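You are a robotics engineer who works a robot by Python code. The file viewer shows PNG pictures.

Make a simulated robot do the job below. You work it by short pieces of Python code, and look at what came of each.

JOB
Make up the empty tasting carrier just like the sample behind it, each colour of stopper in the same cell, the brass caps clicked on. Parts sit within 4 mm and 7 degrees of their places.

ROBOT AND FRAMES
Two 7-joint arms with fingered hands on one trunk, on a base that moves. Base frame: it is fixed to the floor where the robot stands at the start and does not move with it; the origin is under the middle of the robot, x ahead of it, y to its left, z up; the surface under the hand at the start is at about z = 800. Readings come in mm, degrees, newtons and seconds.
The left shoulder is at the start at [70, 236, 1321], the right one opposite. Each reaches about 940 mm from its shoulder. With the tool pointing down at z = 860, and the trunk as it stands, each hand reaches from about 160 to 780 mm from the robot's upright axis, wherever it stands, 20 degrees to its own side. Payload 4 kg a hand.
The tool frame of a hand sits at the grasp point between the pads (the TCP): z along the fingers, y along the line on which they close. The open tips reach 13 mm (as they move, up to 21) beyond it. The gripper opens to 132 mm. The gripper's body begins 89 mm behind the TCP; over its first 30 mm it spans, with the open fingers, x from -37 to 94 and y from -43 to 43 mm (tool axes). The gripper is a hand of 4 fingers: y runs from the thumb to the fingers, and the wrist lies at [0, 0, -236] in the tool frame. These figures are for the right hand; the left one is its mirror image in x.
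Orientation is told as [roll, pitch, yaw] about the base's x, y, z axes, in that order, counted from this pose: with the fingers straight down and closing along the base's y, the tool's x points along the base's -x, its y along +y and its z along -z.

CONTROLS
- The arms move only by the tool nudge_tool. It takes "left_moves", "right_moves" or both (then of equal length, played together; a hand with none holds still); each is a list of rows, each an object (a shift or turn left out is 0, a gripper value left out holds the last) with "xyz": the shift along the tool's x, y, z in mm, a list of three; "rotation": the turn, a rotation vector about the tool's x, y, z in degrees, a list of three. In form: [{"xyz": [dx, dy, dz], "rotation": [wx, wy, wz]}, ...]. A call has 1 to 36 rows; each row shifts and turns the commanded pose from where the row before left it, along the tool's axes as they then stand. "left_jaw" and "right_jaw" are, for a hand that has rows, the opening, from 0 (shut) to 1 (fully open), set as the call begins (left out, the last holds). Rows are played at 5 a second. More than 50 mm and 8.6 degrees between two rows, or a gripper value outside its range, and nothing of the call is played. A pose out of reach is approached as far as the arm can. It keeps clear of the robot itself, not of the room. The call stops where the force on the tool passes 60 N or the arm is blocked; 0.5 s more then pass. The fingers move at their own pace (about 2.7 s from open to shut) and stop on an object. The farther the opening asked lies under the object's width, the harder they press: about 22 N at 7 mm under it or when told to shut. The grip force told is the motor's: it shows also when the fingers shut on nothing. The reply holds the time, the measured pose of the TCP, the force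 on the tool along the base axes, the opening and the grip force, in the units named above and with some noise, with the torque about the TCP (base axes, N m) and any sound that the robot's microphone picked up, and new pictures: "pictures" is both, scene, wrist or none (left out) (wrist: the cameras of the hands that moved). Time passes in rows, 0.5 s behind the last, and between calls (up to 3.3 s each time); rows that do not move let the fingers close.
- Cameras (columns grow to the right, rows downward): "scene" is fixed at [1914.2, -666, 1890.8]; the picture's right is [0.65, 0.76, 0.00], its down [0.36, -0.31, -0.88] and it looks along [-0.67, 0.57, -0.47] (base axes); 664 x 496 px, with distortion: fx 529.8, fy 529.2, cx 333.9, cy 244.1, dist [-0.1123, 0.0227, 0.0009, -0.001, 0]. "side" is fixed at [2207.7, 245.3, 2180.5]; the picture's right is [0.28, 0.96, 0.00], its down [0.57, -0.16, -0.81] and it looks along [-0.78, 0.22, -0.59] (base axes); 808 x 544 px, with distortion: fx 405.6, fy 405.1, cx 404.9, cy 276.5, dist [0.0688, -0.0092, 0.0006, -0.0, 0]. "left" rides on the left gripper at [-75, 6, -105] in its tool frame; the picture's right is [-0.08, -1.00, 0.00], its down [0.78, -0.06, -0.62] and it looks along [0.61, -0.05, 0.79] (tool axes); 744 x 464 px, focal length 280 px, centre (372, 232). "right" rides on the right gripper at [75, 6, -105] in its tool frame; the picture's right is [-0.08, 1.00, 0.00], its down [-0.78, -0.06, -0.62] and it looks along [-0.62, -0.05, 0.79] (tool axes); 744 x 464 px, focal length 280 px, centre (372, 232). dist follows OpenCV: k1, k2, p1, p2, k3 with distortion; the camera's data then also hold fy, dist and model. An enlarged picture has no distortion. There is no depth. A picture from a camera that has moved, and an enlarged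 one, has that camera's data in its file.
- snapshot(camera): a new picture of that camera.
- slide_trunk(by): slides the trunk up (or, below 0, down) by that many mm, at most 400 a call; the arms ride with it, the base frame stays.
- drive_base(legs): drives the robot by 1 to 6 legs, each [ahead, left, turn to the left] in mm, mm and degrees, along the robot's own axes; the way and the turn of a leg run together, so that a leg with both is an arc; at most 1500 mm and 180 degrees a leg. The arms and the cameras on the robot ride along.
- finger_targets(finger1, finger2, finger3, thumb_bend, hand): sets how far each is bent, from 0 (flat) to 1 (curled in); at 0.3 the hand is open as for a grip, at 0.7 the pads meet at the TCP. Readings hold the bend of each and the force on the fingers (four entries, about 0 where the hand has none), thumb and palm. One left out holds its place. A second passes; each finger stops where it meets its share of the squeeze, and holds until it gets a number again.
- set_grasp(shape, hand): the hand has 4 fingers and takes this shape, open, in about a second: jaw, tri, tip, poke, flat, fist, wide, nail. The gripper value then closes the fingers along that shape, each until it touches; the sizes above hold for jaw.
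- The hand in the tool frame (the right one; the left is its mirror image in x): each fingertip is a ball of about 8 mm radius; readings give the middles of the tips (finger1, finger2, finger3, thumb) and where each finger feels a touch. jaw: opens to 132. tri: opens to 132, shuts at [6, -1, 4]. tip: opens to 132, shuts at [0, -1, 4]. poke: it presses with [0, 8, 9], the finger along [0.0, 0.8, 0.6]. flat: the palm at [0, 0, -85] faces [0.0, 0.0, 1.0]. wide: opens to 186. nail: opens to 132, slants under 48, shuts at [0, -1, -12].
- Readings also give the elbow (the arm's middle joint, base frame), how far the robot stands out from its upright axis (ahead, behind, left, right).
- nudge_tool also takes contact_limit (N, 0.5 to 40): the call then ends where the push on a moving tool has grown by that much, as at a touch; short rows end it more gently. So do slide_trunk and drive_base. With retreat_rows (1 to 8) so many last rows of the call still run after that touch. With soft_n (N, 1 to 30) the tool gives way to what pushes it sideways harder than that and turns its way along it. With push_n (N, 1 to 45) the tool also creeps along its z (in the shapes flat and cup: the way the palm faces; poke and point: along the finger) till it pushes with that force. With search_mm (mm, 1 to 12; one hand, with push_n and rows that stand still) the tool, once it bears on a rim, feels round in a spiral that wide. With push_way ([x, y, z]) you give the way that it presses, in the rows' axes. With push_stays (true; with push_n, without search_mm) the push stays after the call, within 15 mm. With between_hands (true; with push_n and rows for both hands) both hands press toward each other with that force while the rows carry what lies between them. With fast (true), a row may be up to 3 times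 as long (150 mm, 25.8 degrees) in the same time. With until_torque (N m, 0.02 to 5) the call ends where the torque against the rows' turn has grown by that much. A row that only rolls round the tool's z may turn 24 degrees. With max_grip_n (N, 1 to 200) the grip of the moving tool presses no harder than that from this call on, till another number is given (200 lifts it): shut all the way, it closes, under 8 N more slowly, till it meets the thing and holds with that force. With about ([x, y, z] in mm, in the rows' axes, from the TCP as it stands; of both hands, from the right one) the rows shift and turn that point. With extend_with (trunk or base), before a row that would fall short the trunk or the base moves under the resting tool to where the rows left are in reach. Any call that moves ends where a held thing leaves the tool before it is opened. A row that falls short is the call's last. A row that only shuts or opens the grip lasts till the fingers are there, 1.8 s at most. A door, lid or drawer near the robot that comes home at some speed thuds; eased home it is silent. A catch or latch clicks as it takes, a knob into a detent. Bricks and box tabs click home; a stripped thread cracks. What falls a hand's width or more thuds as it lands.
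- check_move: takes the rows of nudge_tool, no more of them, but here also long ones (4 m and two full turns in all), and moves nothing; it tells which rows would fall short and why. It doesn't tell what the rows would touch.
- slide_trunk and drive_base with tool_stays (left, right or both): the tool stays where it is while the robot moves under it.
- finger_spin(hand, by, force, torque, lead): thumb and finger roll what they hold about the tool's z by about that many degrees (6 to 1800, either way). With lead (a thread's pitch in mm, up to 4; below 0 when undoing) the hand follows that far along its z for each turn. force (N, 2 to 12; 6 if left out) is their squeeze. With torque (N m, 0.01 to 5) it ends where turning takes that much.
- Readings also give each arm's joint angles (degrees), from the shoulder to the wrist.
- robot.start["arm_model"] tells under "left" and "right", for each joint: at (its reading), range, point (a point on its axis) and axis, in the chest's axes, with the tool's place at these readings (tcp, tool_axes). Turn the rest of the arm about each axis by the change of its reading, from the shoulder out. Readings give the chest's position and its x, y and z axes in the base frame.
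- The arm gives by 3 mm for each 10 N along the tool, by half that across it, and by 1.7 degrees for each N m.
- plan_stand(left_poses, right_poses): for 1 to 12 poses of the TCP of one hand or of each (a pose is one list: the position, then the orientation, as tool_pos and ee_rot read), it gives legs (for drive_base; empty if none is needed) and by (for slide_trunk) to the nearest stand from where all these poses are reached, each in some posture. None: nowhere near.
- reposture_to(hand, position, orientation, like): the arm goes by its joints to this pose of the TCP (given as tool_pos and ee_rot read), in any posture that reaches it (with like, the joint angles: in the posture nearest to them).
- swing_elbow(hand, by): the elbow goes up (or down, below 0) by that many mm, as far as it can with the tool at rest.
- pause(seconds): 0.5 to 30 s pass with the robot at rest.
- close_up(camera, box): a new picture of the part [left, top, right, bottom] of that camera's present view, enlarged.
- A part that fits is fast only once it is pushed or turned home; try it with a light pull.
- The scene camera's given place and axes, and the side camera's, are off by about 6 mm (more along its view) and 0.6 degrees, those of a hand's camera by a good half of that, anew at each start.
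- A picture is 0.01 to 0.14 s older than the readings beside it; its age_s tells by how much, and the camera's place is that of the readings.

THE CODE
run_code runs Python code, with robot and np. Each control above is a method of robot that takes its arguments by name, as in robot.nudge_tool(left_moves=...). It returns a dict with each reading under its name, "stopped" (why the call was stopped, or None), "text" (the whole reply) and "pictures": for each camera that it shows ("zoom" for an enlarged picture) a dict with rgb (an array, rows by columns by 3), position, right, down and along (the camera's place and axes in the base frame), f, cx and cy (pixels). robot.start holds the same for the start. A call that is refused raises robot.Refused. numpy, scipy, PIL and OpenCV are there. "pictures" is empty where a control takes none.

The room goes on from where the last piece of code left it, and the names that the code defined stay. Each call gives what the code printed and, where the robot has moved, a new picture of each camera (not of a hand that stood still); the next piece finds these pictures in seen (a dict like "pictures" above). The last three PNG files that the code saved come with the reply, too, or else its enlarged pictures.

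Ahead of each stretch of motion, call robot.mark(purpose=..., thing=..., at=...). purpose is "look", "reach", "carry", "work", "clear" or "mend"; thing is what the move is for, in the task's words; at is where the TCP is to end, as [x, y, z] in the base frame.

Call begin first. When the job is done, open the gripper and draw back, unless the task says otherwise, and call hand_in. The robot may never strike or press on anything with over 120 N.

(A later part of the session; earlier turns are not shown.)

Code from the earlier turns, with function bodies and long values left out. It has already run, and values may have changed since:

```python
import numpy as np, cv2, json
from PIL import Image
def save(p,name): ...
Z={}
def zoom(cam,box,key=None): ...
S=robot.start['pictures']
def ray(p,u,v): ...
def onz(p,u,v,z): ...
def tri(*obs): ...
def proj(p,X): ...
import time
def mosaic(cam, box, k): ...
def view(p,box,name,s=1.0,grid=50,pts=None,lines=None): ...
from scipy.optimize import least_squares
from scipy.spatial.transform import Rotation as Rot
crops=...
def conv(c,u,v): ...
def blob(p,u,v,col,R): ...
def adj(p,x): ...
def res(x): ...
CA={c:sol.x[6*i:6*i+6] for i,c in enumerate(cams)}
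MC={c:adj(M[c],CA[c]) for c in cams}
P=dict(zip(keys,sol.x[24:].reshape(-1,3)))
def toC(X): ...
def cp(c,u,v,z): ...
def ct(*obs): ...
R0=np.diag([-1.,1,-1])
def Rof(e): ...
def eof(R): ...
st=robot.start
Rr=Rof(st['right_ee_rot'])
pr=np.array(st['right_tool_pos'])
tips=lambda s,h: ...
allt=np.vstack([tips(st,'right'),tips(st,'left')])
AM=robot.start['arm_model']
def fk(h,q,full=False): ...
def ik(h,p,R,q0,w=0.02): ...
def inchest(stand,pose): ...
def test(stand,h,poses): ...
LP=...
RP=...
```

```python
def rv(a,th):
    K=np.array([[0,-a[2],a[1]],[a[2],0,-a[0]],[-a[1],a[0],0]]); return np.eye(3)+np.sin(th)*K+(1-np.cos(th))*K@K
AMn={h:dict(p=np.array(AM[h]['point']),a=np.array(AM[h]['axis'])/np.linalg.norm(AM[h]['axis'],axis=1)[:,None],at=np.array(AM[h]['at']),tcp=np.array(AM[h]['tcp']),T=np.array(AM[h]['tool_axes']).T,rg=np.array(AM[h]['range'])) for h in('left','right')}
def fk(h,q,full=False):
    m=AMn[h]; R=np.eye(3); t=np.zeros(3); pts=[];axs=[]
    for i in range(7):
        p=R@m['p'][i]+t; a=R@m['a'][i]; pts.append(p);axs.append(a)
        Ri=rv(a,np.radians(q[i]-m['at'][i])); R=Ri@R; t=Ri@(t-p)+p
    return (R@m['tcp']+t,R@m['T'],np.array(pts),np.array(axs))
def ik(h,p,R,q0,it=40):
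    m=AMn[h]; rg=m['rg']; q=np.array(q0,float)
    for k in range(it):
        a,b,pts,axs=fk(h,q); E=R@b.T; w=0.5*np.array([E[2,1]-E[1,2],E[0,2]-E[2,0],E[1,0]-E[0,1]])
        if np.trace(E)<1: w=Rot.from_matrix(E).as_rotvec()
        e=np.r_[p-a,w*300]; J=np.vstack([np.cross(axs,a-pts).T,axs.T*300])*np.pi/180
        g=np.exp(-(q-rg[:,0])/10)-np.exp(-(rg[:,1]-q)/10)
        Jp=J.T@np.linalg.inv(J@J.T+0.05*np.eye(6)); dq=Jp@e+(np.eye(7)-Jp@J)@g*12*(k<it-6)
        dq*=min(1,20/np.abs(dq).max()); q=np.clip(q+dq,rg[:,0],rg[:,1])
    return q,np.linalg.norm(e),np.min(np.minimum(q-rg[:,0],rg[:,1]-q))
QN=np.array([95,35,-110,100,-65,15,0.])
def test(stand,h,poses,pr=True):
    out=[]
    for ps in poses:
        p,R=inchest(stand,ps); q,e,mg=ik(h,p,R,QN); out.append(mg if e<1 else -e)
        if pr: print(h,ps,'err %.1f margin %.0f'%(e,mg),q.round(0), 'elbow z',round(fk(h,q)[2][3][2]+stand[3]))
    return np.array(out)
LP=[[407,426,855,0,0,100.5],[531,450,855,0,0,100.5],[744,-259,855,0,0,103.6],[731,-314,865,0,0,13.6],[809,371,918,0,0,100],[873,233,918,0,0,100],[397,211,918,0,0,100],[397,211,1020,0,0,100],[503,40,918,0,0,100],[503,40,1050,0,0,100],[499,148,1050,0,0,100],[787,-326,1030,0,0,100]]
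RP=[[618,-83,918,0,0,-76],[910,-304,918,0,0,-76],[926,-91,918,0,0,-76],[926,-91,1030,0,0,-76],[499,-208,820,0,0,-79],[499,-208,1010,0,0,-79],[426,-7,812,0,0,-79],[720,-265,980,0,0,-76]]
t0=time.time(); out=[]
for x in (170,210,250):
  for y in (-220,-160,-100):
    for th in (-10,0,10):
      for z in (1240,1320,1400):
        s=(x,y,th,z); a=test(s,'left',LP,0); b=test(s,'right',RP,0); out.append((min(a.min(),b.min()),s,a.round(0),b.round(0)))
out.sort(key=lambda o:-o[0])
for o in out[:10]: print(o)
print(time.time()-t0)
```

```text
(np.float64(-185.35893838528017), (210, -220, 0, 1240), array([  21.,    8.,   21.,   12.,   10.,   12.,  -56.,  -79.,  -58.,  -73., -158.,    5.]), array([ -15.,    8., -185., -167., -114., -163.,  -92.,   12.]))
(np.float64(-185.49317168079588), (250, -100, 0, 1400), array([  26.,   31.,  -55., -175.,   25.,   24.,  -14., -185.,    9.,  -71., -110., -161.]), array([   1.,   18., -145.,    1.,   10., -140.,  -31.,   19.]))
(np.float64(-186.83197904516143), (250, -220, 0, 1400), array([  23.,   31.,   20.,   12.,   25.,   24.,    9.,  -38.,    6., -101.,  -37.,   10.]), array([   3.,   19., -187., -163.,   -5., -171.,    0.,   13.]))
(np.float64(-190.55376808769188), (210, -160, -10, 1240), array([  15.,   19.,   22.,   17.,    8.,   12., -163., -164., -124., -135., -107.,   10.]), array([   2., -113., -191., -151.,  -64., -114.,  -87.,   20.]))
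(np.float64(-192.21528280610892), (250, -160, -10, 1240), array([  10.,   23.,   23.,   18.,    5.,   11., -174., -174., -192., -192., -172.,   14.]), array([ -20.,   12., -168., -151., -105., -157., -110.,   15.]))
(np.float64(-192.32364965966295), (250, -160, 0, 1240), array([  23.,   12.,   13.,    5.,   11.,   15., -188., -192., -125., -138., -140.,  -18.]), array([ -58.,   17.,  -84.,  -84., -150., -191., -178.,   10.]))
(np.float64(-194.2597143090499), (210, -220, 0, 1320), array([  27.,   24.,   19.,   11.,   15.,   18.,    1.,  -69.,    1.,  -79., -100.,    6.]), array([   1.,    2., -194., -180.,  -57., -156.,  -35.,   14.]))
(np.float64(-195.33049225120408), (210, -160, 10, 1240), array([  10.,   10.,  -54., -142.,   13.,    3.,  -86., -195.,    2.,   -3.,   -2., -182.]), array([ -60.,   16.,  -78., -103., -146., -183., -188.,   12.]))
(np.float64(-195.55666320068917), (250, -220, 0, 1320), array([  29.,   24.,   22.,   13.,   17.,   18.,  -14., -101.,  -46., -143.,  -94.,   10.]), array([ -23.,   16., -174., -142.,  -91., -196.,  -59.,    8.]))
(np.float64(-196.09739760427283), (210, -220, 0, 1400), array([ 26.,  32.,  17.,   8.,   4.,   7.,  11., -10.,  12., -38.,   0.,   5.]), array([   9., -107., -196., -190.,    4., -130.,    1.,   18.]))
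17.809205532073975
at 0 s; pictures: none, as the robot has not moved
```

```python
seedsQ=[QN,np.array([60,110,-90,120,-60,0,0.]),np.array([130,10,-100,120,-60,20,0.]),np.array([110,45,-130,50,-70,20,0.])]
def ikm(h,p,R):
    best=None
    for s in seedsQ:
        q,e,mg=ik(h,p,R,s,it=30); sc=mg if e<1 else -e
        if best is None or sc>best[0]: best=(sc,q)
        if sc>12: break
    return best
for h,sg in(('left',1),('right',-1)):
  for dz in (-250,-350,-450,-550):
    print(h,'dz',dz)
    for ang in (-50,-20,10,60):
        row=[]
        for r_ in range(150,760,50):
            a=np.radians(ang*sg); p=np.array([65+r_*np.cos(a),sg*236+r_*np.sin(a),dz])
            yaw=(114+ang) if h=='left' else (66-ang)
            row.append(int(max(ikm(h,p,Rof([0,0,yaw]))[0],-9)))
        print('  ang',ang,row)
print(list(range(150,760,50)))
```

```text
left dz -250
  ang -50 [-9, -9, -9, 4, 14, 20, 15, 10, 3, -9, -9, -9, -9]
  ang -20 [-9, -9, -9, 4, 14, 21, 21, 21, 20, 18, 5, -9, -9]
  ang 10 [-9, -9, -9, 5, 10, 11, 12, 12, 12, 11, -4, -9, -9]
  ang 60 [-9, -9, -9, 5, 15, 15, 12, 20, -9, -9, 1, 14, -9]
left dz -350
  ang -50 [-9, -9, -1, 8, 18, 17, 12, 8, 2, -9, -9, -9, -9]
  ang -20 [-9, -9, 0, 9, 18, 21, 21, 21, 20, 19, 6, -9, -9]
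  ang 10 [-9, -9, 0, 9, 14, 15, 16, 16, 17, 16, 6, -9, -9]
  ang 60 [-9, -9, 0, 9, 12, 18, 15, 9, 1, 5, 4, -9, -9]
left dz -450
  ang -50 [-9, 3, 10, 18, 19, 15, 12, 7, 1, -9, -9, -9, -9]
  ang -20 [-9, 3, 10, 18, 22, 23, 23, 23, 22, 18, -9, -9, -9]
  ang 10 [-9, 3, 11, 18, 20, 21, 21, 22, 22, 21, -9, -9, -9]
  ang 60 [-9, 3, 10, 18, 21, 20, 20, 20, 21, 22, 7, -9, -9]
left dz -550
  ang -50 [14, 18, 19, 20, 20, 17, 12, 7, -9, -9, -9, -9, -9]
  ang -20 [14, 19, 24, 25, 26, 26, 26, 26, 23, 7, -9, -9, -9]
  ang 10 [13, 18, 24, 29, 29, 29, 29, 29, 28, 15, -9, -9, -9]
  ang 60 [12, 17, 23, 27, 27, 28, 28, 28, 28, 25, -9, -9, -9]
right dz -250
  ang -50 [-9, -9, -9, 4, 14, 20, 15, 10, 3, -9, -9, -9, -9]
  ang -20 [-9, -9, -9, 4, 14, 21, 21, 21, 20, 18, 5, -9, -9]
  ang 10 [-9, -9, -9, 5, 10, 11, 12, 12, 12, 11, -4, -9, -9]
  ang 60 [-9, -9, -9, 5, 15, 15, 12, 20, -9, -9, 2, 14, -9]
right dz -350
  ang -50 [-9, -9, -1, 8, 18, 17, 12, 8, 2, -9, -9, -9, -9]
  ang -20 [-9, -9, 0, 9, 18, 21, 21, 21, 20, 19, 6, -9, -9]
  ang 10 [-9, -9, 0, 9, 14, 15, 16, 16, 17, 16, 5, -9, -9]
  ang 60 [-9, -9, 0, 9, 12, 18, 15, 9, 1, 5, 4, -9, -9]
right dz -450
  ang -50 [-9, 3, 10, 18, 19, 16, 12, 7, 1, -9, -9, -9, -9]
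  ang -20 [-9, 3, 10, 18, 22, 23, 23, 23, 22, 18, -9, -9, -9]
  ang 10 [-9, 3, 11, 18, 20, 21, 21, 22, 22, 21, -9, -9, -9]
  ang 60 [-9, 3, 10, 18, 21, 20, 20, 20, 21, 22, 7, -9, -9]
right dz -550
  ang -50 [14, 18, 19, 20, 20, 17, 12, 7, -9, -9, -9, -9, -9]
  ang -20 [14, 19, 24, 25, 26, 26, 26, 26, 23, 7, -9, -9, -9]
  ang 10 [13, 18, 24, 29, 29, 29, 29, 29, 28, 15, -9, -9, -9]
  ang 60 [13, 17, 23, 27, 27, 28, 28, 28, 28, 25, -9, -9, -9]
[150, 200, 250, 300, 350, 400, 450, 500, 550, 600, 650, 700, 750]
at 0 s; pictures: none, as the robot has not moved
```

```python
for i in range(3):
    r=robot.snapshot(camera='left'); print(r.keys() if i==0 else '', r.get('left_tool_pos'), r['pictures']['left']['position'], r['pictures']['left']['along'])
print(r['text'])
print('poster TR',ct(('sc',838,403),('sd',427,411)),'TL',onz(MC['scene'],2*453,2*695,ct(('sc',838,403),('sd',427,411))[0][2]))
print('sample caps',ct(('sc',608,318),('sd',405,262)),ct(('sc',724,219),('sd',569,195)))
print('sample corners',[cp('sc',u,v,863).round(0) for u,v in[(555,407),(686,455),(791,346)]])
def testm(stand,poses,h='left'):
    return [int(ikm(h,*inchest(stand,ps))[0]) for ps in poses]
LB=[[366,418,855,0,0,100.5],[366,418,1000,0,0,100.5],[531,450,855,0,0,100.5],[744,-259,855,0,0,103.6],[731,-314,865,0,0,13.6],[731,-314,1050,0,0,13.6],[809,371,918,0,0,100],[873,233,918,0,0,100],[873,233,1100,0,0,100],[910,-304,918,0,0,100],[910,-304,1060,0,0,100],[909,-189,918,0,0,100],[926,-91,918,0,0,100],[787,-326,1060,0,0,100],[600,50,1060,0,0,100]]
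for s in [(270,-240,0,1320),(270,-240,0,1380),(290,-260,0,1350),(270,-250,-8,1350),(260,-240,-12,1350),(300,-250,0,1380)]:
    print(s,testm(s,LB))
LA=[[397,211,918,0,0,100],[397,211,1060,0,0,100],[503,40,918,0,0,100],[503,40,1060,0,0,100],[618,-83,1060,0,0,100],[775,-277,925,0,0,100],[775,-277,1060,0,0,100],[499,-208,820,0,0,101],[520,-210,1010,0,0,101],[426,-7,812,0,0,100],[745,-372,1000,0,0,100]]
for s in [(150,-306,0,1350),(150,-306,0,1400),(170,-306,0,1400),(150,-290,-8,1400)]:
    print(s,testm(s,LA))
```

```text
dict_keys(['stopped', 'text', 'taken', 'pictures']) None [ 612.7  197.5 1165.7] [-0.62 -0.05 -0.79]
 None [ 612.7  197.5 1165.7] [-0.62 -0.05 -0.79]
 None [ 612.7  197.5 1165.7] [-0.62 -0.05 -0.79]
taken
poster TR (array([1067.37,   58.92, 1061.51]), [np.float64(0.18223554484978924), np.float64(0.18223554484966362)]) TL [1145.53 -354.   1061.51]
sample caps (array([ 747.62,   28.77, 1003.79]), [np.float64(0.23088091665535146), np.float64(0.23088091665565946)]) (array([ 670.06,  234.05, 1005.16]), [np.float64(1.3269895313611393), np.float64(1.326989531361026)])
sample corners [array([668.,   1., 863.]), array([827.,  58., 863.]), array([746., 263., 863.])]
(270, -240, 0, 1320) [22, 13, 23, 22, 16, 19, 17, 18, 6, -1, 2, 19, 20, 15, -10]
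(270, -240, 0, 1380) [15, 17, 26, 23, 15, 18, 23, 23, 10, -46, 2, 20, 22, 14, 1]
(290, -260, 0, 1350) [22, 14, 25, 23, 19, 22, 20, 20, 7, 7, 11, 21, 21, 19, -24]
(270, -250, -8, 1350) [16, 9, 21, 23, 25, 24, 19, 20, 3, 18, 17, 21, 21, 21, -52]
(260, -240, -12, 1350) [13, 7, 20, 23, 24, 23, 19, 19, 1, 20, 17, 21, 21, 21, -88]
(300, -250, 0, 1380) [14, 14, 24, 23, 17, 20, 23, 23, 9, 5, 11, 22, 22, 17, -32]
(150, -306, 0, 1350) [17, 12, 16, 3, 17, 20, 18, 23, 14, 18, 11]
(150, -306, 0, 1400) [27, 14, 23, 7, 18, 18, 19, 26, 18, 26, 10]
(170, -306, 0, 1400) [25, 13, 20, 5, 17, 22, 19, 26, 14, 24, 12]
(150, -290, -8, 1400) [24, 10, 18, -4, 15, 22, 19, 27, 13, 23, 20]
at 0 s; pictures: none, as the robot has not moved
```

```python
def pose_of(r,h='left'): return np.array(r[h+'_tool_pos'],float),Rof(r[h+'_ee_rot'])
last=robot.start; YAW=0.1
def unwrap(y,ref): return y+360*np.round((ref-y)/360)
def curpose():
    p,R=pose_of(last); e=eof(R); e[2]=unwrap(e[2],YAW); return np.r_[p,e]
def plan(keys,vmax=44,acc=13,rad=70,wmax=7.8,start=None,vend=3.0):
    """keys: list of [x,y,z,roll,pitch,yaw] (angles may be None: interpolated). rounded corners, eased ends"""
    K=[list(curpose() if start is None else start)]+[list(k)+[None]*(6-len(k)) for k in keys]
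    Pp=np.array([k[:3] for k in K],float); n=len(K)
    rad=[rad]*n if np.isscalar(rad) else [0]+list(rad)+[0]
    pts=[Pp[0]]; ki=[0]
    def line(a,b):
        m=max(2,int(np.linalg.norm(b-a)/0.5)); return list(a+(b-a)*np.linspace(0,1,m+1)[1:,None])
    for i in range(1,n-1):
        d0=Pp[i]-Pp[i-1]; d1=Pp[i+1]-Pp[i]; l0,l1=np.linalg.norm(d0),np.linalg.norm(d1)
        r0=min(rad[i],l0*(0.5 if i>1 else 0.7)); r1=min(rad[i],l1*(0.5 if i<n-2 else 0.7))
        a=Pp[i]-d0/l0*r0; b=Pp[i]+d1/l1*r1; pts+=line(pts[-1],a)
        t=np.linspace(0,1,2*int(r0+r1)+3)[1:,None]; c=list((1-t)**2*a+2*t*(1-t)*Pp[i]+t**2*b); ki.append(len(pts)+len(c)//2); pts+=c
    pts+=line(pts[-1],Pp[-1]); ki.append(len(pts)-1); pts=np.array(pts)
    s=np.r_[0,np.cumsum(np.maximum(np.linalg.norm(np.diff(pts,axis=0),axis=1),1e-6))]
    from scipy.interpolate import PchipInterpolator
    idx=[i for i in range(n) if K[i][5] is not None]
    if idx[-1]!=n-1: K[-1][3:]=K[idx[-1]][3:]; idx.append(n-1)
    E=PchipInterpolator([s[ki[i]] for i in idx],np.array([K[i][3:] for i in idx],float))(s)
    N=max(200,int(s[-1])); ss=np.linspace(0,s[-1],N); ds=ss[1]; Q=np.stack([np.interp(ss,s,c) for c in np.c_[pts,E].T],1)
    d=np.gradient(Q,ds,axis=0); kap=np.linalg.norm(np.gradient(d[:,:3],ds,axis=0),axis=1)
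    v=np.minimum(np.minimum(vmax,wmax/np.maximum(np.linalg.norm(d[:,3:],axis=1),1e-6)),np.maximum(np.sqrt(1.3*acc/np.maximum(kap,1e-6)),6))
    v[0]=min(v[0],4); v[-1]=min(v[-1],vend)
    for i in range(1,N): v[i]=min(v[i],np.sqrt(v[i-1]**2+2*acc*ds))
    for i in range(N-2,-1,-1): v[i]=min(v[i],np.sqrt(v[i+1]**2+2*acc*0.8*ds))
    T=np.r_[0,np.cumsum(2*ds/(v[1:]+v[:-1]))]; m=int(np.ceil(T[-1]))
    return np.stack([np.interp(np.linspace(0,T[-1],m+1),T,c) for c in Q.T],1)
def rows_of(Q):
    rows=[]
    for a,b in zip(Q[:-1],Q[1:]):
        Ra,Rb=Rof(a[3:]),Rof(b[3:])
        rows.append(dict(xyz=(Ra.T@(b[:3]-a[:3])).round(3).tolist(),rotation=np.degrees(Rot.from_matrix(Ra.T@Rb).as_rotvec()).round(4).tolist()))
    return rows
KEYS=['t','stopped','left_tool_pos','left_ee_rot','left_contact_force','left_torque','left_grip_width','left_grasp_force','left_fingertips','left_finger forces','left_joint angles','chest position']
def show(r,keys=KEYS):
    print('; '.join(f"{k.replace('left_','')}={r[k]}" for k in keys if k in r))
    known=set(robot.start.keys())
    ex=[l for l in r['text'].split('\n') if l.split(':')[0] not in known]
    if ex: print('  >>',' | '.join(ex))
LOG=[]
def upd(r,yaw=None):
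    global last,YAW
    last=r; LOG.append({k:v for k,v in r.items() if k!='pictures'})
    YAW=unwrap(eof(pose_of(r)[1])[2],YAW if yaw is None else yaw); show(r); return r
def run(Q,**kw):
    r=robot.nudge_tool(left_moves=rows_of(Q),**kw); return upd(r,Q[-1][5] if not r['stopped'] else None)
def check(Q): print(len(Q)-1,'rows;',robot.check_move(left_moves=rows_of(Q))['text'])
DZ=np.array([0,0,2.0])
ud=(P['D2l']-P['D2r']); ud[2]=0; ud/=np.linalg.norm(ud); yawD=np.degrees(np.arctan2(ud[1],ud[0])); print(yawD)
D2c=(P['D2l']+P['D2r'])/2+DZ
g=D2c-12*ud
Q=plan([[g[0]+12,g[1]-15,985,0,0,yawD-8],[g[0],g[1],897,0,0,yawD]],rad=80)
print(Q.round(1)); check(Q)
```

```text
100.55120293325852
[[ 538.9  190.8 1063.2    0.     0.2    0.1]
 [ 534.3  199.1 1060.1    0.     0.2    6. ]
 [ 527.9  210.4 1055.9    0.     0.2   13.8]
 [ 521.3  222.2 1051.4    0.     0.1   21.6]
 [ 514.4  234.5 1046.8    0.     0.1   29.3]
 [ 507.1  247.4 1042.     0.     0.1   37.1]
 [ 499.4  261.1 1036.8    0.     0.1   44.9]
 [ 491.2  275.7 1031.3    0.     0.1   52.7]
 [ 482.3  291.5 1025.4    0.     0.1   60.5]
 [ 472.4  309.  1018.8    0.     0.    68.3]
 [ 461.2  328.9 1011.4    0.     0.    76.1]
 [ 447.9  352.5 1001.1    0.     0.    83.9]
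 [ 431.6  380.7  980.6    0.     0.    91.5]
 [ 418.8  401.7  950.3    0.     0.    96.6]
 [ 413.3  409.8  923.1    0.     0.    99.3]
 [ 410.8  412.9  905.     0.     0.   100.4]
 [ 409.7  414.2  897.     0.     0.   100.6]]
16 rows; every row is in reach
left fingertips at the last pose, as now bent (base frame): [[332.0, 425.0, 892.0], [336.0, 402.0, 892.0], [341.0, 379.0, 892.0], [484.0, 429.0, 894.0]]
at 0 s; pictures: scene, side
```

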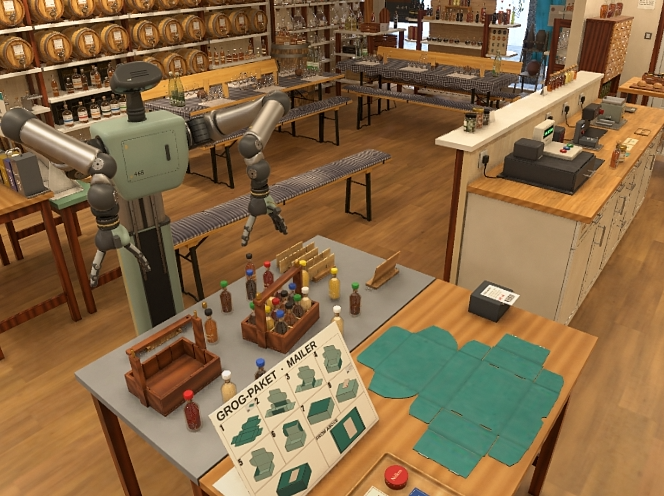

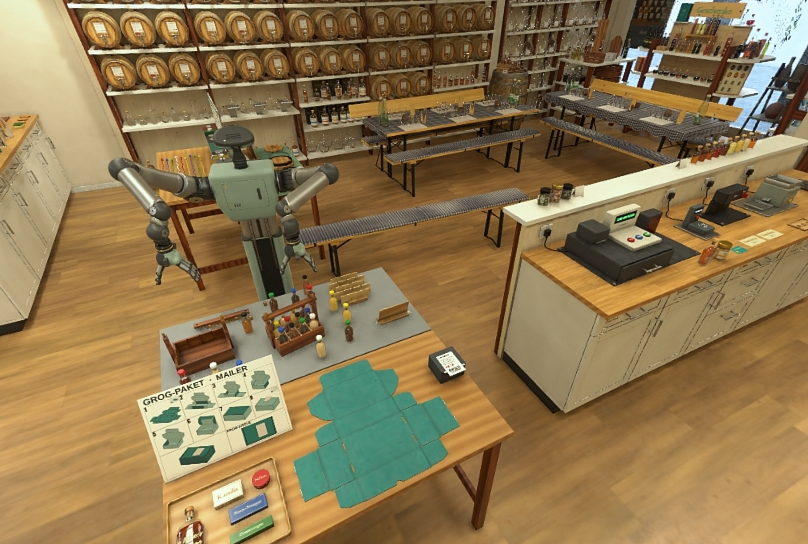

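```python
robot.mark(purpose='reach',thing='first long divider',at=[float(g[0]),float(g[1]),855.0])
r=run(Q,left_jaw=0.11)
print(r['left_bend'])
def zoomat(cam,X,k=6,adjx=None):
    p=robot.snapshot(camera=cam)['pictures'][cam] if cam=='left' else S[cam]
    W,H={'scene':(664,496),'side':(808,544),'left':(744,464),'right':(744,464)}[cam]
    u,v=proj(p,X)[0]; w,h=W/k,H/k; x0=int(np.clip(u-w/2,0,W-w)); y0=int(np.clip(v-h/2,0,H-h))
    z=robot.close_up(camera=cam,box=[x0,y0,int(x0+w),int(y0+h)])['pictures']['zoom']
    return z
def fixc(cam,z): return adj(z,CA[cam])
p0,Rt=pose_of(last)
a=zoomat('scene',p0+[0,0,30],5); b=zoomat('side',p0+[0,0,30],6); c=zoomat('left',p0+[0,0,-20],2)
Z['g1']=(a,b,c,dict(last))
```

```text
t=4.2; stopped=None; tool_pos=[409.7, 415.9, 897.0]; ee_rot=[0.1, 0.0, 100.5]; contact_force=[0.5, -1.0, 1.0]; torque=[0.02, 0.0, 0.0]; grip_width=14.6; grasp_force=0.2; fingertips=[[-23.0, 14.6, 4.3], [-0.4, 15.3, 5.0], [23.0, 14.8, 4.9], [0.4, -16.0, 2.9]]; finger forces=[0.1, 0.1, 0.0, 0.1, 0.0, 0.1]; joint angles=[102.0, 73.5, -125.8, 113.0, -66.2, -6.4, -42.2]; chest position=[4.9, 0.1, 1321.1]
  >> left joints allow a turn about the tool's z of: [130.0, -210.0]
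[0.65, 0.65, 0.65, 0.65]
at 4 s; pictures: scene, left, side, 067_zoom.png, 068_zoom.png, 070_zoom.png
```

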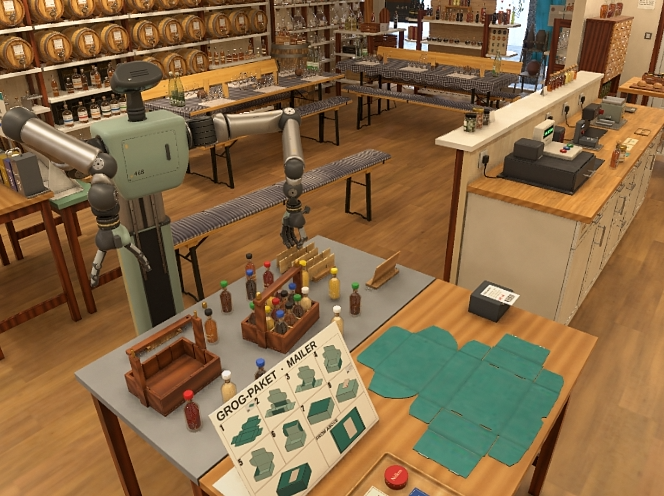

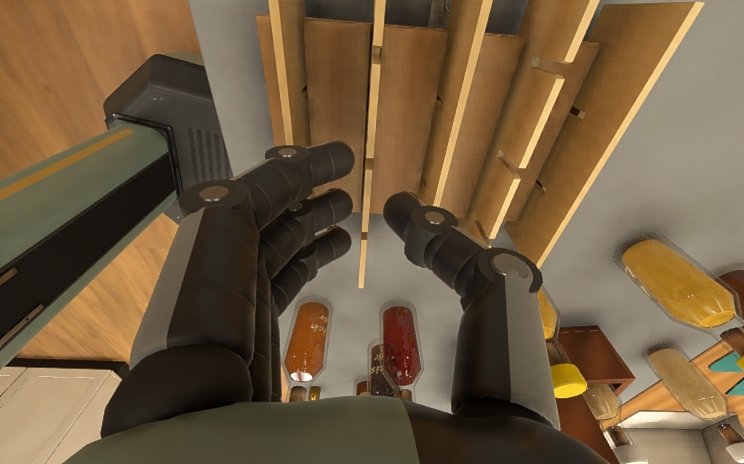

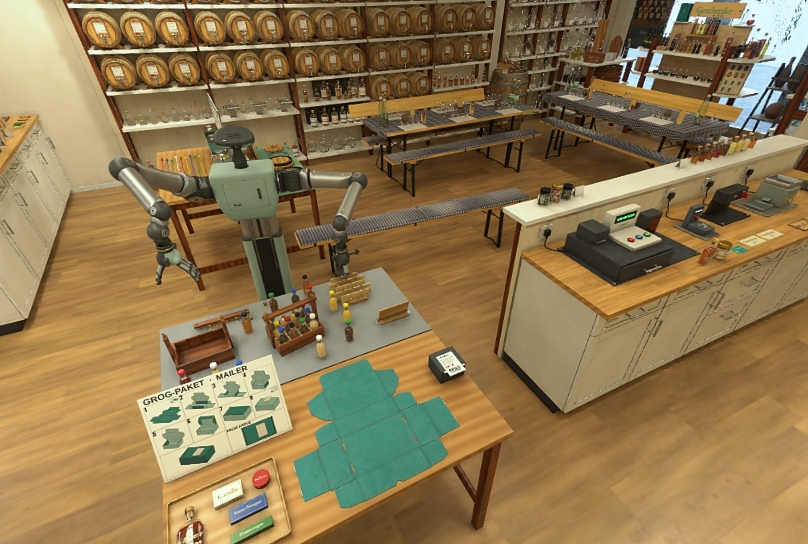

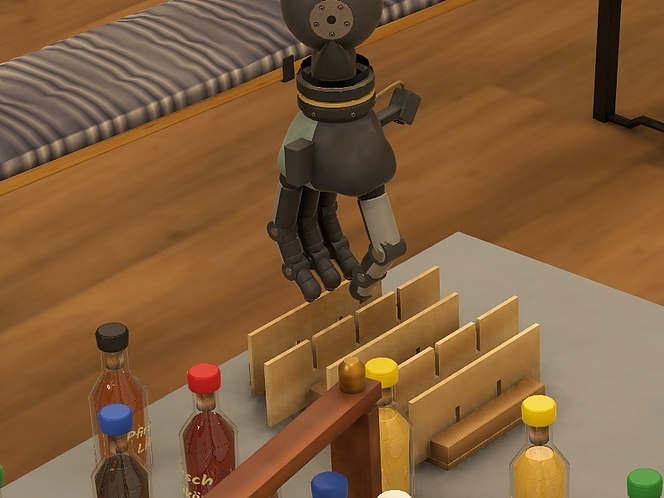

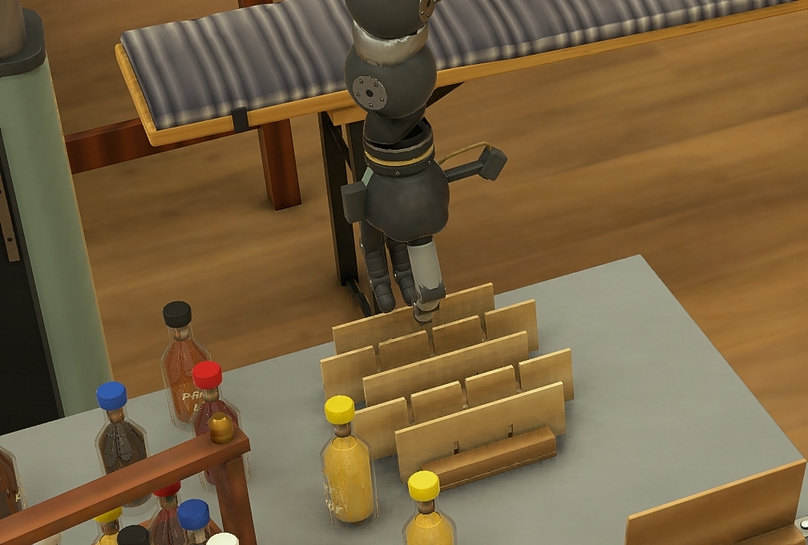

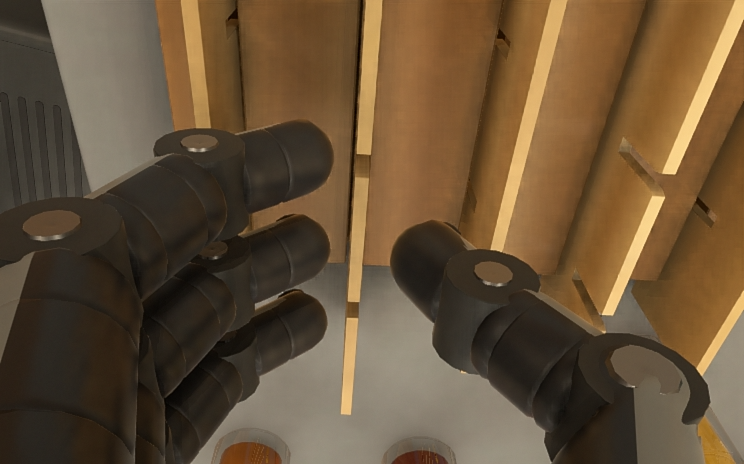

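```python
def intool(p,r=None):
    p0,Rt=pose_of(last if r is None else r); q=dict(p)
    q['position']=(np.array(p['position'])-p0)@Rt
    for k in('right','down','along'): q[k]=np.array(p[k])@Rt
    return q
def onplane(p,u,v,n,d):
    o,dd=ray(p,u,v); n=np.array(n,float); return o+dd*(d-o@n)/(dd@n)
ct_=intool(c); np.set_printoptions(precision=3); print({k:ct_[k] for k in('position','right','down','along')}); np.set_printoptions(precision=2)
for n,u,v,x in[('dip',199,143,-32),('pip',52,225,-32.3),('tdip',493,273,-10.35),('tip',640,370,-10.35)]:
    print(n,onplane(ct_,u,v,[1,0,0],x))
L1=seen['left']
def rackedges():
    out=[]
    D4r=P['D4l']-203.3*ud
    for a_,b_ in[(P['D1r'],P['D1l']),(P['D2r'],P['D2l']),(P['D3r'],P['D3l']),(D4r,P['D4l']),(P['D5r'],P['D5l'])]:
        out.append(np.linspace(a_,b_,10)+DZ)
    return out
tp=np.array(last['left_fingertips'])@Rt.T+p0
view(c,[0,0,744,464],'a.png',s=1.6,grid=0,lines=rackedges(),pts=tp)
view(fixc('scene',a),[230,150,560,400],'b.png',s=3,grid=0,lines=[l-DZ for l in rackedges()],pts=tp-DZ)
```

```text
{'position': array([ -74.468,    7.433, -104.587]), 'right': array([-0.079, -0.997, -0.001]), 'down': array([ 0.786, -0.062, -0.616]), 'along': array([ 0.614, -0.05 ,  0.788])}
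dip [-32.    34.92  -5.97]
pip [-32.3   47.33 -37.69]
tdip [-10.35 -23.61  -9.97]
tip [-10.35 -44.31 -36.45]
at 4 s; pictures: a.png, b.png
```

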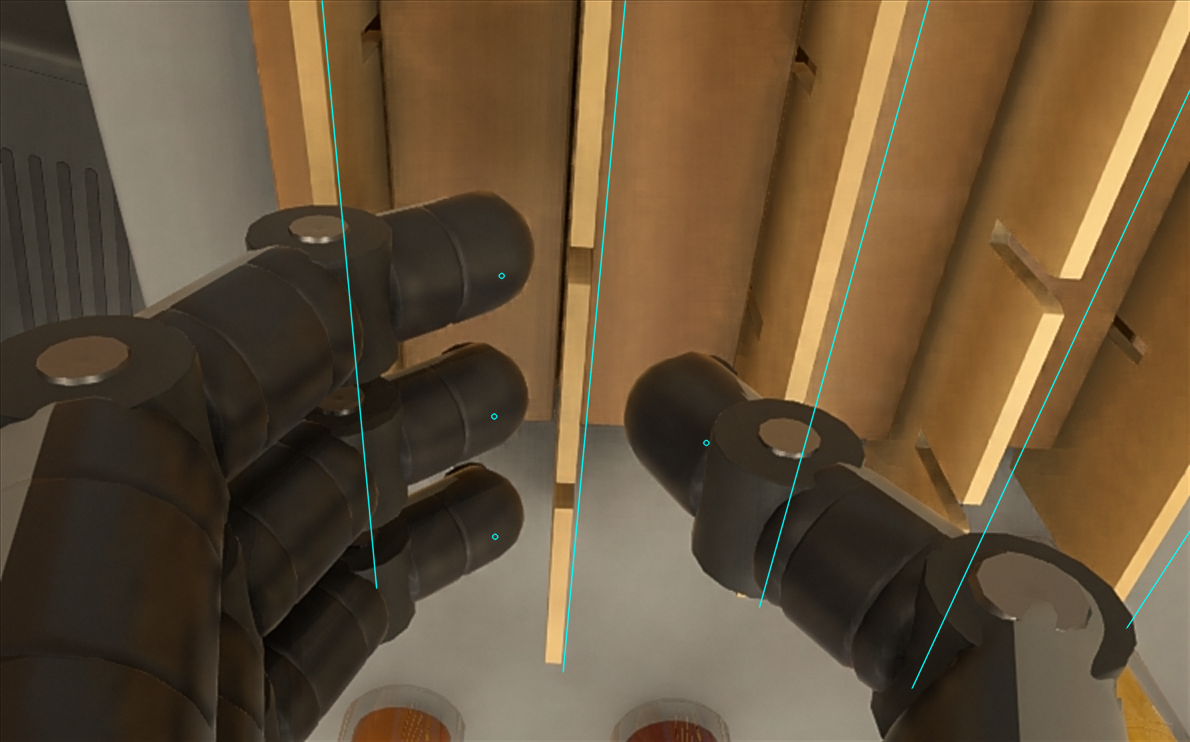

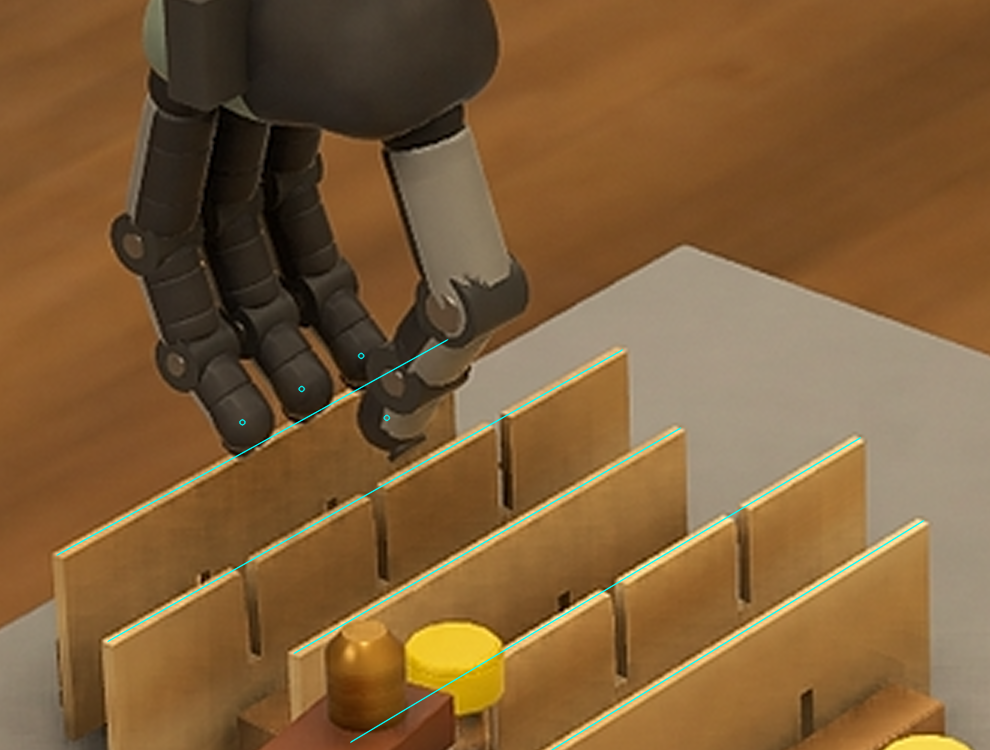

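```python
np.set_printoptions(precision=4)
for p_ in (seen['left'],c): print(p_['position'],p_['right'],p_['down'],p_['along'])
RS=[]
for i in range(4):
    r=robot.pause(seconds=0.5); RS.append(r); p_=robot.snapshot(camera='left')['pictures']['left']
    print(r['t'],r['left_tool_pos'],r['left_ee_rot'],r['right_tool_pos'],r['left_joint angles'],r['robot x, y, heading'],r['left_fingertips'],p_['position'],p_['right'])
np.set_printoptions(precision=2)
```

```text
[ 389.   487.8 1001.6] [ 0.9657  0.2596 -0.0005] [ 0.205  -0.761   0.6156] [ 0.1594 -0.5946 -0.788 ]
[ 389.   487.8 1001.6] [ 0.9657  0.2596 -0.0005] [ 0.205  -0.761   0.6156] [ 0.1594 -0.5946 -0.788 ]
4.7 [410.0, 415.9, 897.1] [0.1, 0.0, 100.5] [553.3, -305.4, 1119.8] [102.0, 73.4, -125.8, 113.0, -66.1, -6.3, -42.2] [1.6, -0.2, -0.1] [[-23.0, 14.6, 4.3], [-0.4, 15.3, 5.0], [23.0, 14.8, 4.9], [0.4, -16.0, 2.9]] [ 389.3  487.8 1001.6] [ 0.9656  0.2597 -0.0004]
5.2 [409.9, 415.8, 897.1] [0.1, 0.0, 100.5] [553.3, -305.4, 1119.8] [102.0, 73.4, -125.8, 113.0, -66.1, -6.3, -42.2] [1.6, -0.2, -0.1] [[-23.0, 14.6, 4.3], [-0.4, 15.3, 5.0], [23.0, 14.8, 4.9], [0.4, -16.0, 2.9]] [ 389.2  487.8 1001.6] [ 0.9657  0.2596 -0.0004]
5.7 [409.9, 415.8, 897.1] [0.1, 0.0, 100.5] [553.3, -305.4, 1119.9] [102.0, 73.4, -125.8, 113.0, -66.1, -6.3, -42.2] [1.6, -0.2, -0.1] [[-23.0, 14.6, 4.3], [-0.4, 15.3, 5.0], [23.0, 14.8, 4.9], [0.4, -16.0, 2.9]] [ 389.2  487.8 1001.6] [ 0.9657  0.2596 -0.0004]
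6.2 [409.9, 415.8, 897.1] [0.1, 0.0, 100.5] [553.3, -305.4, 1119.9] [102.0, 73.4, -125.8, 113.0, -66.1, -6.3, -42.2] [1.6, -0.2, -0.1] [[-23.0, 14.6, 4.3], [-0.4, 15.3, 5.0], [23.0, 14.8, 4.9], [0.4, -16.0, 2.9]] [ 389.2  487.8 1001.6] [ 0.9657  0.2596 -0.0004]
at 6 s; pictures: scene, side
```

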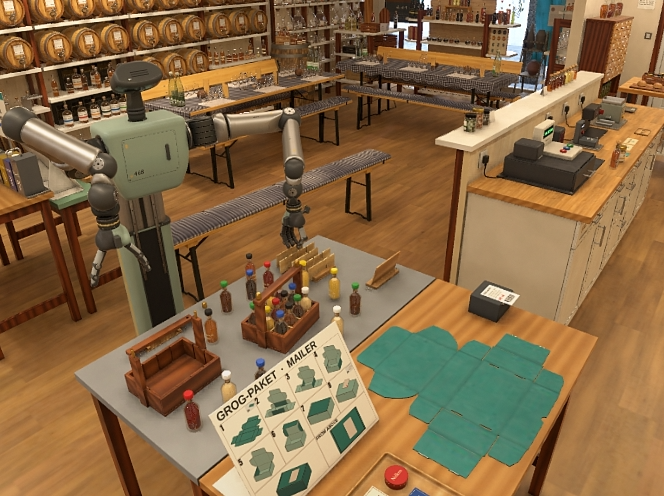

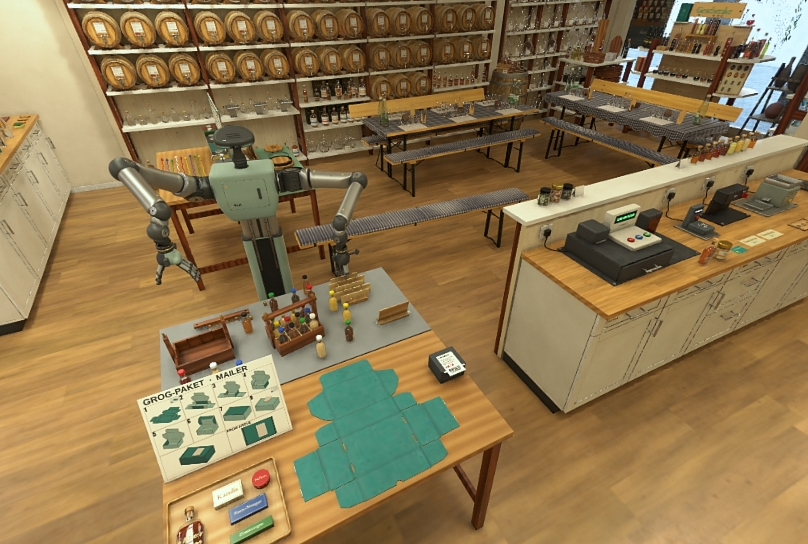

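```python
from scipy.ndimage import map_coordinates
def mosaic(cam,box,k):
    W,H={'scene':(664,496),'side':(808,544),'left':(744,464),'right':(744,464)}[cam]
    tw,th=W/k,H/k; box=[max(0,box[0]),max(0,box[1]),min(W,box[2]),min(H,box[3])]
    def st_(a,b,t,mx):
        if b-a<=t*0.92: return [np.clip((a+b-t)/2,0,mx-t)]
        n=int(np.ceil((b-a-t)/(t*0.85)))+1; return np.clip(np.linspace(a,b-t,max(n,2)),0,mx-t)
    tiles=[robot.close_up(camera=cam,box=[int(x),int(y),int(x+tw),int(y+th)])['pictures']['zoom'] for y in st_(box[1],box[3],th,H) for x in st_(box[0],box[2],tw,W)]
    F=S[cam]['f']*k
    lo=np.min([[(-t['cx'])/t['f'],(-t['cy'])/t['f']] for t in tiles],0)
    hi=np.max([[(W-t['cx'])/t['f'],(t['rgb'].shape[0]-t['cy'])/t['f']] for t in tiles],0)
    sz=np.ceil((hi-lo)*F).astype(int); c=-lo*F
    acc=np.zeros((sz[1],sz[0],3),np.float32); w=np.zeros((sz[1],sz[0]),np.float32)
    for t in tiles:
        s=F/t['f']; M_=np.array([[s,0,c[0]-s*t['cx']+0.5*s-0.5],[0,s,c[1]-s*t['cy']+0.5*s-0.5]])
        h_,w_=t['rgb'].shape[:2]
        m=np.minimum.outer(np.minimum(np.arange(h_)+1,h_-np.arange(h_)),np.minimum(np.arange(w_)+1,w_-np.arange(w_))).astype(np.float32)
        mm=cv2.warpAffine(m,M_,tuple(sz)); im=cv2.warpAffine(t['rgb'].astype(np.float32),M_,tuple(sz),flags=cv2.INTER_CUBIC,borderMode=cv2.BORDER_REPLICATE)
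        acc+=im*mm[...,None]; w+=mm
    out={k_:np.mean([t[k_] for t in tiles],0) for k_ in('position','right','down','along')}
    out.update(rgb=np.clip(acc/np.maximum(w,1e-6)[...,None],0,255).astype(np.uint8),f=F,cx=c[0],cy=c[1])
    return out
def find_edges(p,pts,tan,search,pol):
    """pts (n,2) px, tan (n,2); pol: +1 brighter to the normal's side, -1, 0 any. returns offset, strength"""
    if 'flt' not in p or p['flt'].shape!=p['rgb'].shape: p['flt']=cv2.GaussianBlur(p['rgb'].astype(np.float32),(0,0),0.8)
    im=p['flt']; nrm=np.stack([-tan[:,1],tan[:,0]],1); s=np.arange(-search-2,search+2.01,0.5); tt=np.array([-3,-1.5,0,1.5,3])
    G=pts[:,None,None,:]+s[None,:,None,None]*nrm[:,None,None,:]+tt[None,None,:,None]*tan[:,None,None,:]-0.5
    V=np.stack([map_coordinates(im[...,c],[G[...,1],G[...,0]],order=1,mode='nearest').mean(2) for c in range(3)],-1)
    D=V[:,4:]-V[:,:-4]; ss=s[2:-2]; mag=np.linalg.norm(D,axis=2); sg=np.sign(D.sum(2))
    mag=np.where((pol[:,None]==0)|(sg==pol[:,None]),mag,0)
    loc=np.zeros_like(mag,bool); loc[:,1:-1]=(mag[:,1:-1]>=mag[:,:-2])&(mag[:,1:-1]>=mag[:,2:])
    sc=mag*loc*np.exp(-0.5*(ss/(0.8*search))**2); i=np.clip(sc.argmax(1),1,len(ss)-2); ar=np.arange(len(pts))
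    a,b,c_=mag[ar,i-1],mag[ar,i],mag[ar,i+1]; off=ss[i]+0.5*np.clip(0.5*(a-c_)/np.minimum(a-2*b+c_,-1e-6),-1,1)
    h,w=im.shape[:2]; ok=(pts[:,0]>4)&(pts[:,1]>4)&(pts[:,0]<w-4)&(pts[:,1]<h-4)&(sc.max(1)>0)
    return off,b*ok,nrm
def seg(a,b,step=3,inside=None,pol=0,trim=1.5):
    a=np.array(a,float);b=np.array(b,float);L=np.linalg.norm(b-a);n=max(2,int((L-2*trim)/step)+1);d=(b-a)/L
    X=a+np.linspace(trim,L-trim,n)[:,None]*d
    I=np.tile(np.zeros(3) if inside is None else np.array(inside,float),(n,1))
    return np.c_[X,np.tile(d,(n,1)),I,np.full(n,pol)]
def xf(E,R,t): return np.c_[E[:,:3]@R.T+t,E[:,3:6]@R.T,E[:,6:9]@R.T,E[:,9]]
def refine(fn,x0,sig,searches=(8,5,3),thr=10,extra=None,verbose=True,mu=None):
    """fn(x)-> list of (camera,E). pol=+1: brighter on the 'inside' side"""
    x=np.array(x0,float); mu=x.copy() if mu is None else np.array(mu,float); sig=np.array(sig,float)
    for se in searches:
        meas=[]
        for p,E in fn(x):
            q=proj(p,E[:,:3]); t=proj(p,E[:,:3]+0.3*E[:,3:6])-q; t/=np.linalg.norm(t,axis=1)[:,None]+1e-12
            n=np.stack([-t[:,1],t[:,0]],1); pol=E[:,9]*np.sign(((proj(p,E[:,:3]+0.3*E[:,6:9])-q)*n).sum(1))
            off,stn,n=find_edges(p,q,t,se*p.get('ss',1),pol); ok=stn>thr; meas.append((ok,(q+off[:,None]*n)[ok],n[ok],np.sqrt(np.minimum(stn[ok]/40,1))/p.get('ss',1)))
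        def rs(x): return [((proj(p,E[ok,:3])-f)*n).sum(1)*w if ok.any() else np.zeros(0) for (p,E),(ok,f,n,w) in zip(fn(x),meas)]
        def f_(x):
            r=np.concatenate(rs(x)); r=np.sign(r)*np.sqrt(np.log1p((r/(0.25*se))**2))*0.25*se
            return np.r_[r,(x-mu)/sig*0.7,extra(x) if extra else []]
        so=least_squares(f_,x,x_scale=np.minimum(sig,1)); x=so.x
    if verbose: print('n,med|r|:',[(len(r),round(float(np.median(np.abs(r))),2) if len(r) else None) for r in rs(x)])
    refine.meas=meas; refine.sd=np.sqrt(np.diag(np.linalg.inv(so.jac.T@so.jac)))*0.7
    return x
def draw(p,Es,name,box=None,s=1.0,found=None,margin=30,maxw=1100):
    q=proj(p,np.vstack([E[:,:3] for E in Es])); h,w=p['rgb'].shape[:2]
    if box is None:
        ok=(q[:,0]>0)&(q[:,1]>0)&(q[:,0]<w)&(q[:,1]<h); box=np.r_[np.maximum(q[ok].min(0)-margin,0),np.minimum(q[ok].max(0)+margin,[w,h])]
        s=min(2.5,maxw/(box[2]-box[0]),maxw*0.8/(box[3]-box[1]))
    x0,y0,x1,y1=[int(v) for v in box]
    im=cv2.warpAffine(p['rgb'],np.array([[s,0,-s*x0+0.5*s-0.5],[0,s,-s*y0+0.5*s-0.5]]),(int((x1-x0)*s),int((y1-y0)*s)),flags=cv2.INTER_CUBIC).copy()
    for c in (q-[x0,y0])*s-0.5:
        if np.abs(c).max()<1e4: cv2.circle(im,tuple(int(v*16) for v in c),16,(0,255,255),-1,cv2.LINE_AA,4)
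    if name: Image.fromarray(im).save(name); print(name,'origin',x0,y0,'scale',round(s,4))
    return im
L1=mosaic('left',[230,0,744,330],3); st1=RS[-1]; upd(st1)
view(L1,[100,330,800,850],'a.png',s=1.6,grid=0)
print(L1['rgb'].shape,L1['cx'],L1['cy'])
```

```text
t=6.2; stopped=None; tool_pos=[409.9, 415.8, 897.1]; ee_rot=[0.1, 0.0, 100.5]; contact_force=[-1.2, -0.5, 0.1]; torque=[-0.01, -0.01, -0.02]; grip_width=14.6; grasp_force=0.1; fingertips=[[-23.0, 14.6, 4.3], [-0.4, 15.3, 5.0], [23.0, 14.8, 4.9], [0.4, -16.0, 2.9]]; finger forces=[0.1, 0.1, 0.0, 0.1, 0.0, 0.0]; joint angles=[102.0, 73.4, -125.8, 113.0, -66.1, -6.3, -42.2]; chest position=[4.9, 0.1, 1321.1]
  >> left_mean force: [0.07, 0.11, -0.08] | right_mean force: [-0.2, 0.03, 0.27]
(991, 1543, 3) 426.813948497854 695.9999999999999
at 6 s; pictures: a.png
```

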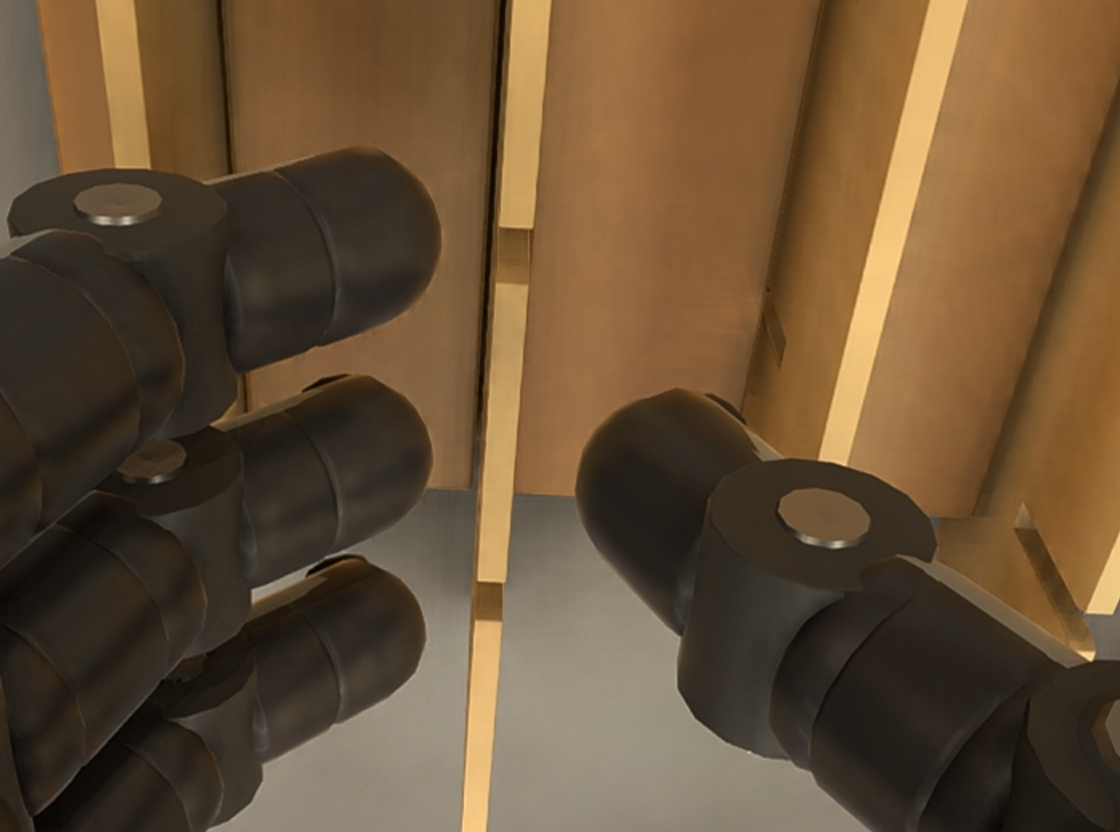

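```python
def Rz(d): return Rot.from_euler('z',d,degrees=True).as_matrix()
PITCH=50.5
def divtop(L,t,long,step=4):
    # local frame: x across (normal), y along, z up, top at z=0
    iv=[(-L/2,-PITCH-5),(-PITCH+5,-5),(5,PITCH-5),(PITCH+5,L/2)] if long else [(-L/2,L/2)]
    E=[seg([s*t/2,a,0],[s*t/2,b,0],step,[-s,0,0],1) for s in(-1,1) for a,b in iv]
    E+=[seg([-t/2,s*L/2,0],[t/2,s*L/2,0],1,[0,-s,0],1,trim=1) for s in(-1,1)]
    return np.vstack(E)
cD=[(P['D1r']+P['D1l'])/2,(P['D2r']+P['D2l'])/2,(P['D3r']+P['D3l'])/2,P['D4l']-101.65*ud,(P['D5r']+P['D5l'])/2]
for m in MC.values(): m.pop('flt',None)
def fixed_E(E):
    return E
def rackE(x):
    return [xf(divtop(x[16] if i%2 else x[17],x[18],i%2==1),Rz(x[3*i+2]),np.array([x[3*i],x[3*i+1],x[15]])) for i in range(5)]
x0=np.r_[np.ravel([[c_[0],c_[1],10.55] for c_ in cD]),860,203.3,153.8,3.6]
# first: the new picture's pose by picks
pick=[((510,283),None)]
def fn(x): return [(adj(L1,x),np.vstack(rackE(x0)))]
xa=refine(fn,[2.5,0,-2,0,0,0],[4,4,4,1,1,1],searches=(25,15,8,4)); print(xa,refine.sd)
draw(adj(L1,xa),rackE(x0),'a.png')
```

```text
n,med|r|: [(278, 0.69)]
[ 2.21  1.34  1.66 -0.07 -0.34 -0.48] [0.07 0.14 0.06 0.04 0.03 0.02]
a.png origin 94 0 scale 0.8131
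at 6 s; pictures: a.png
```

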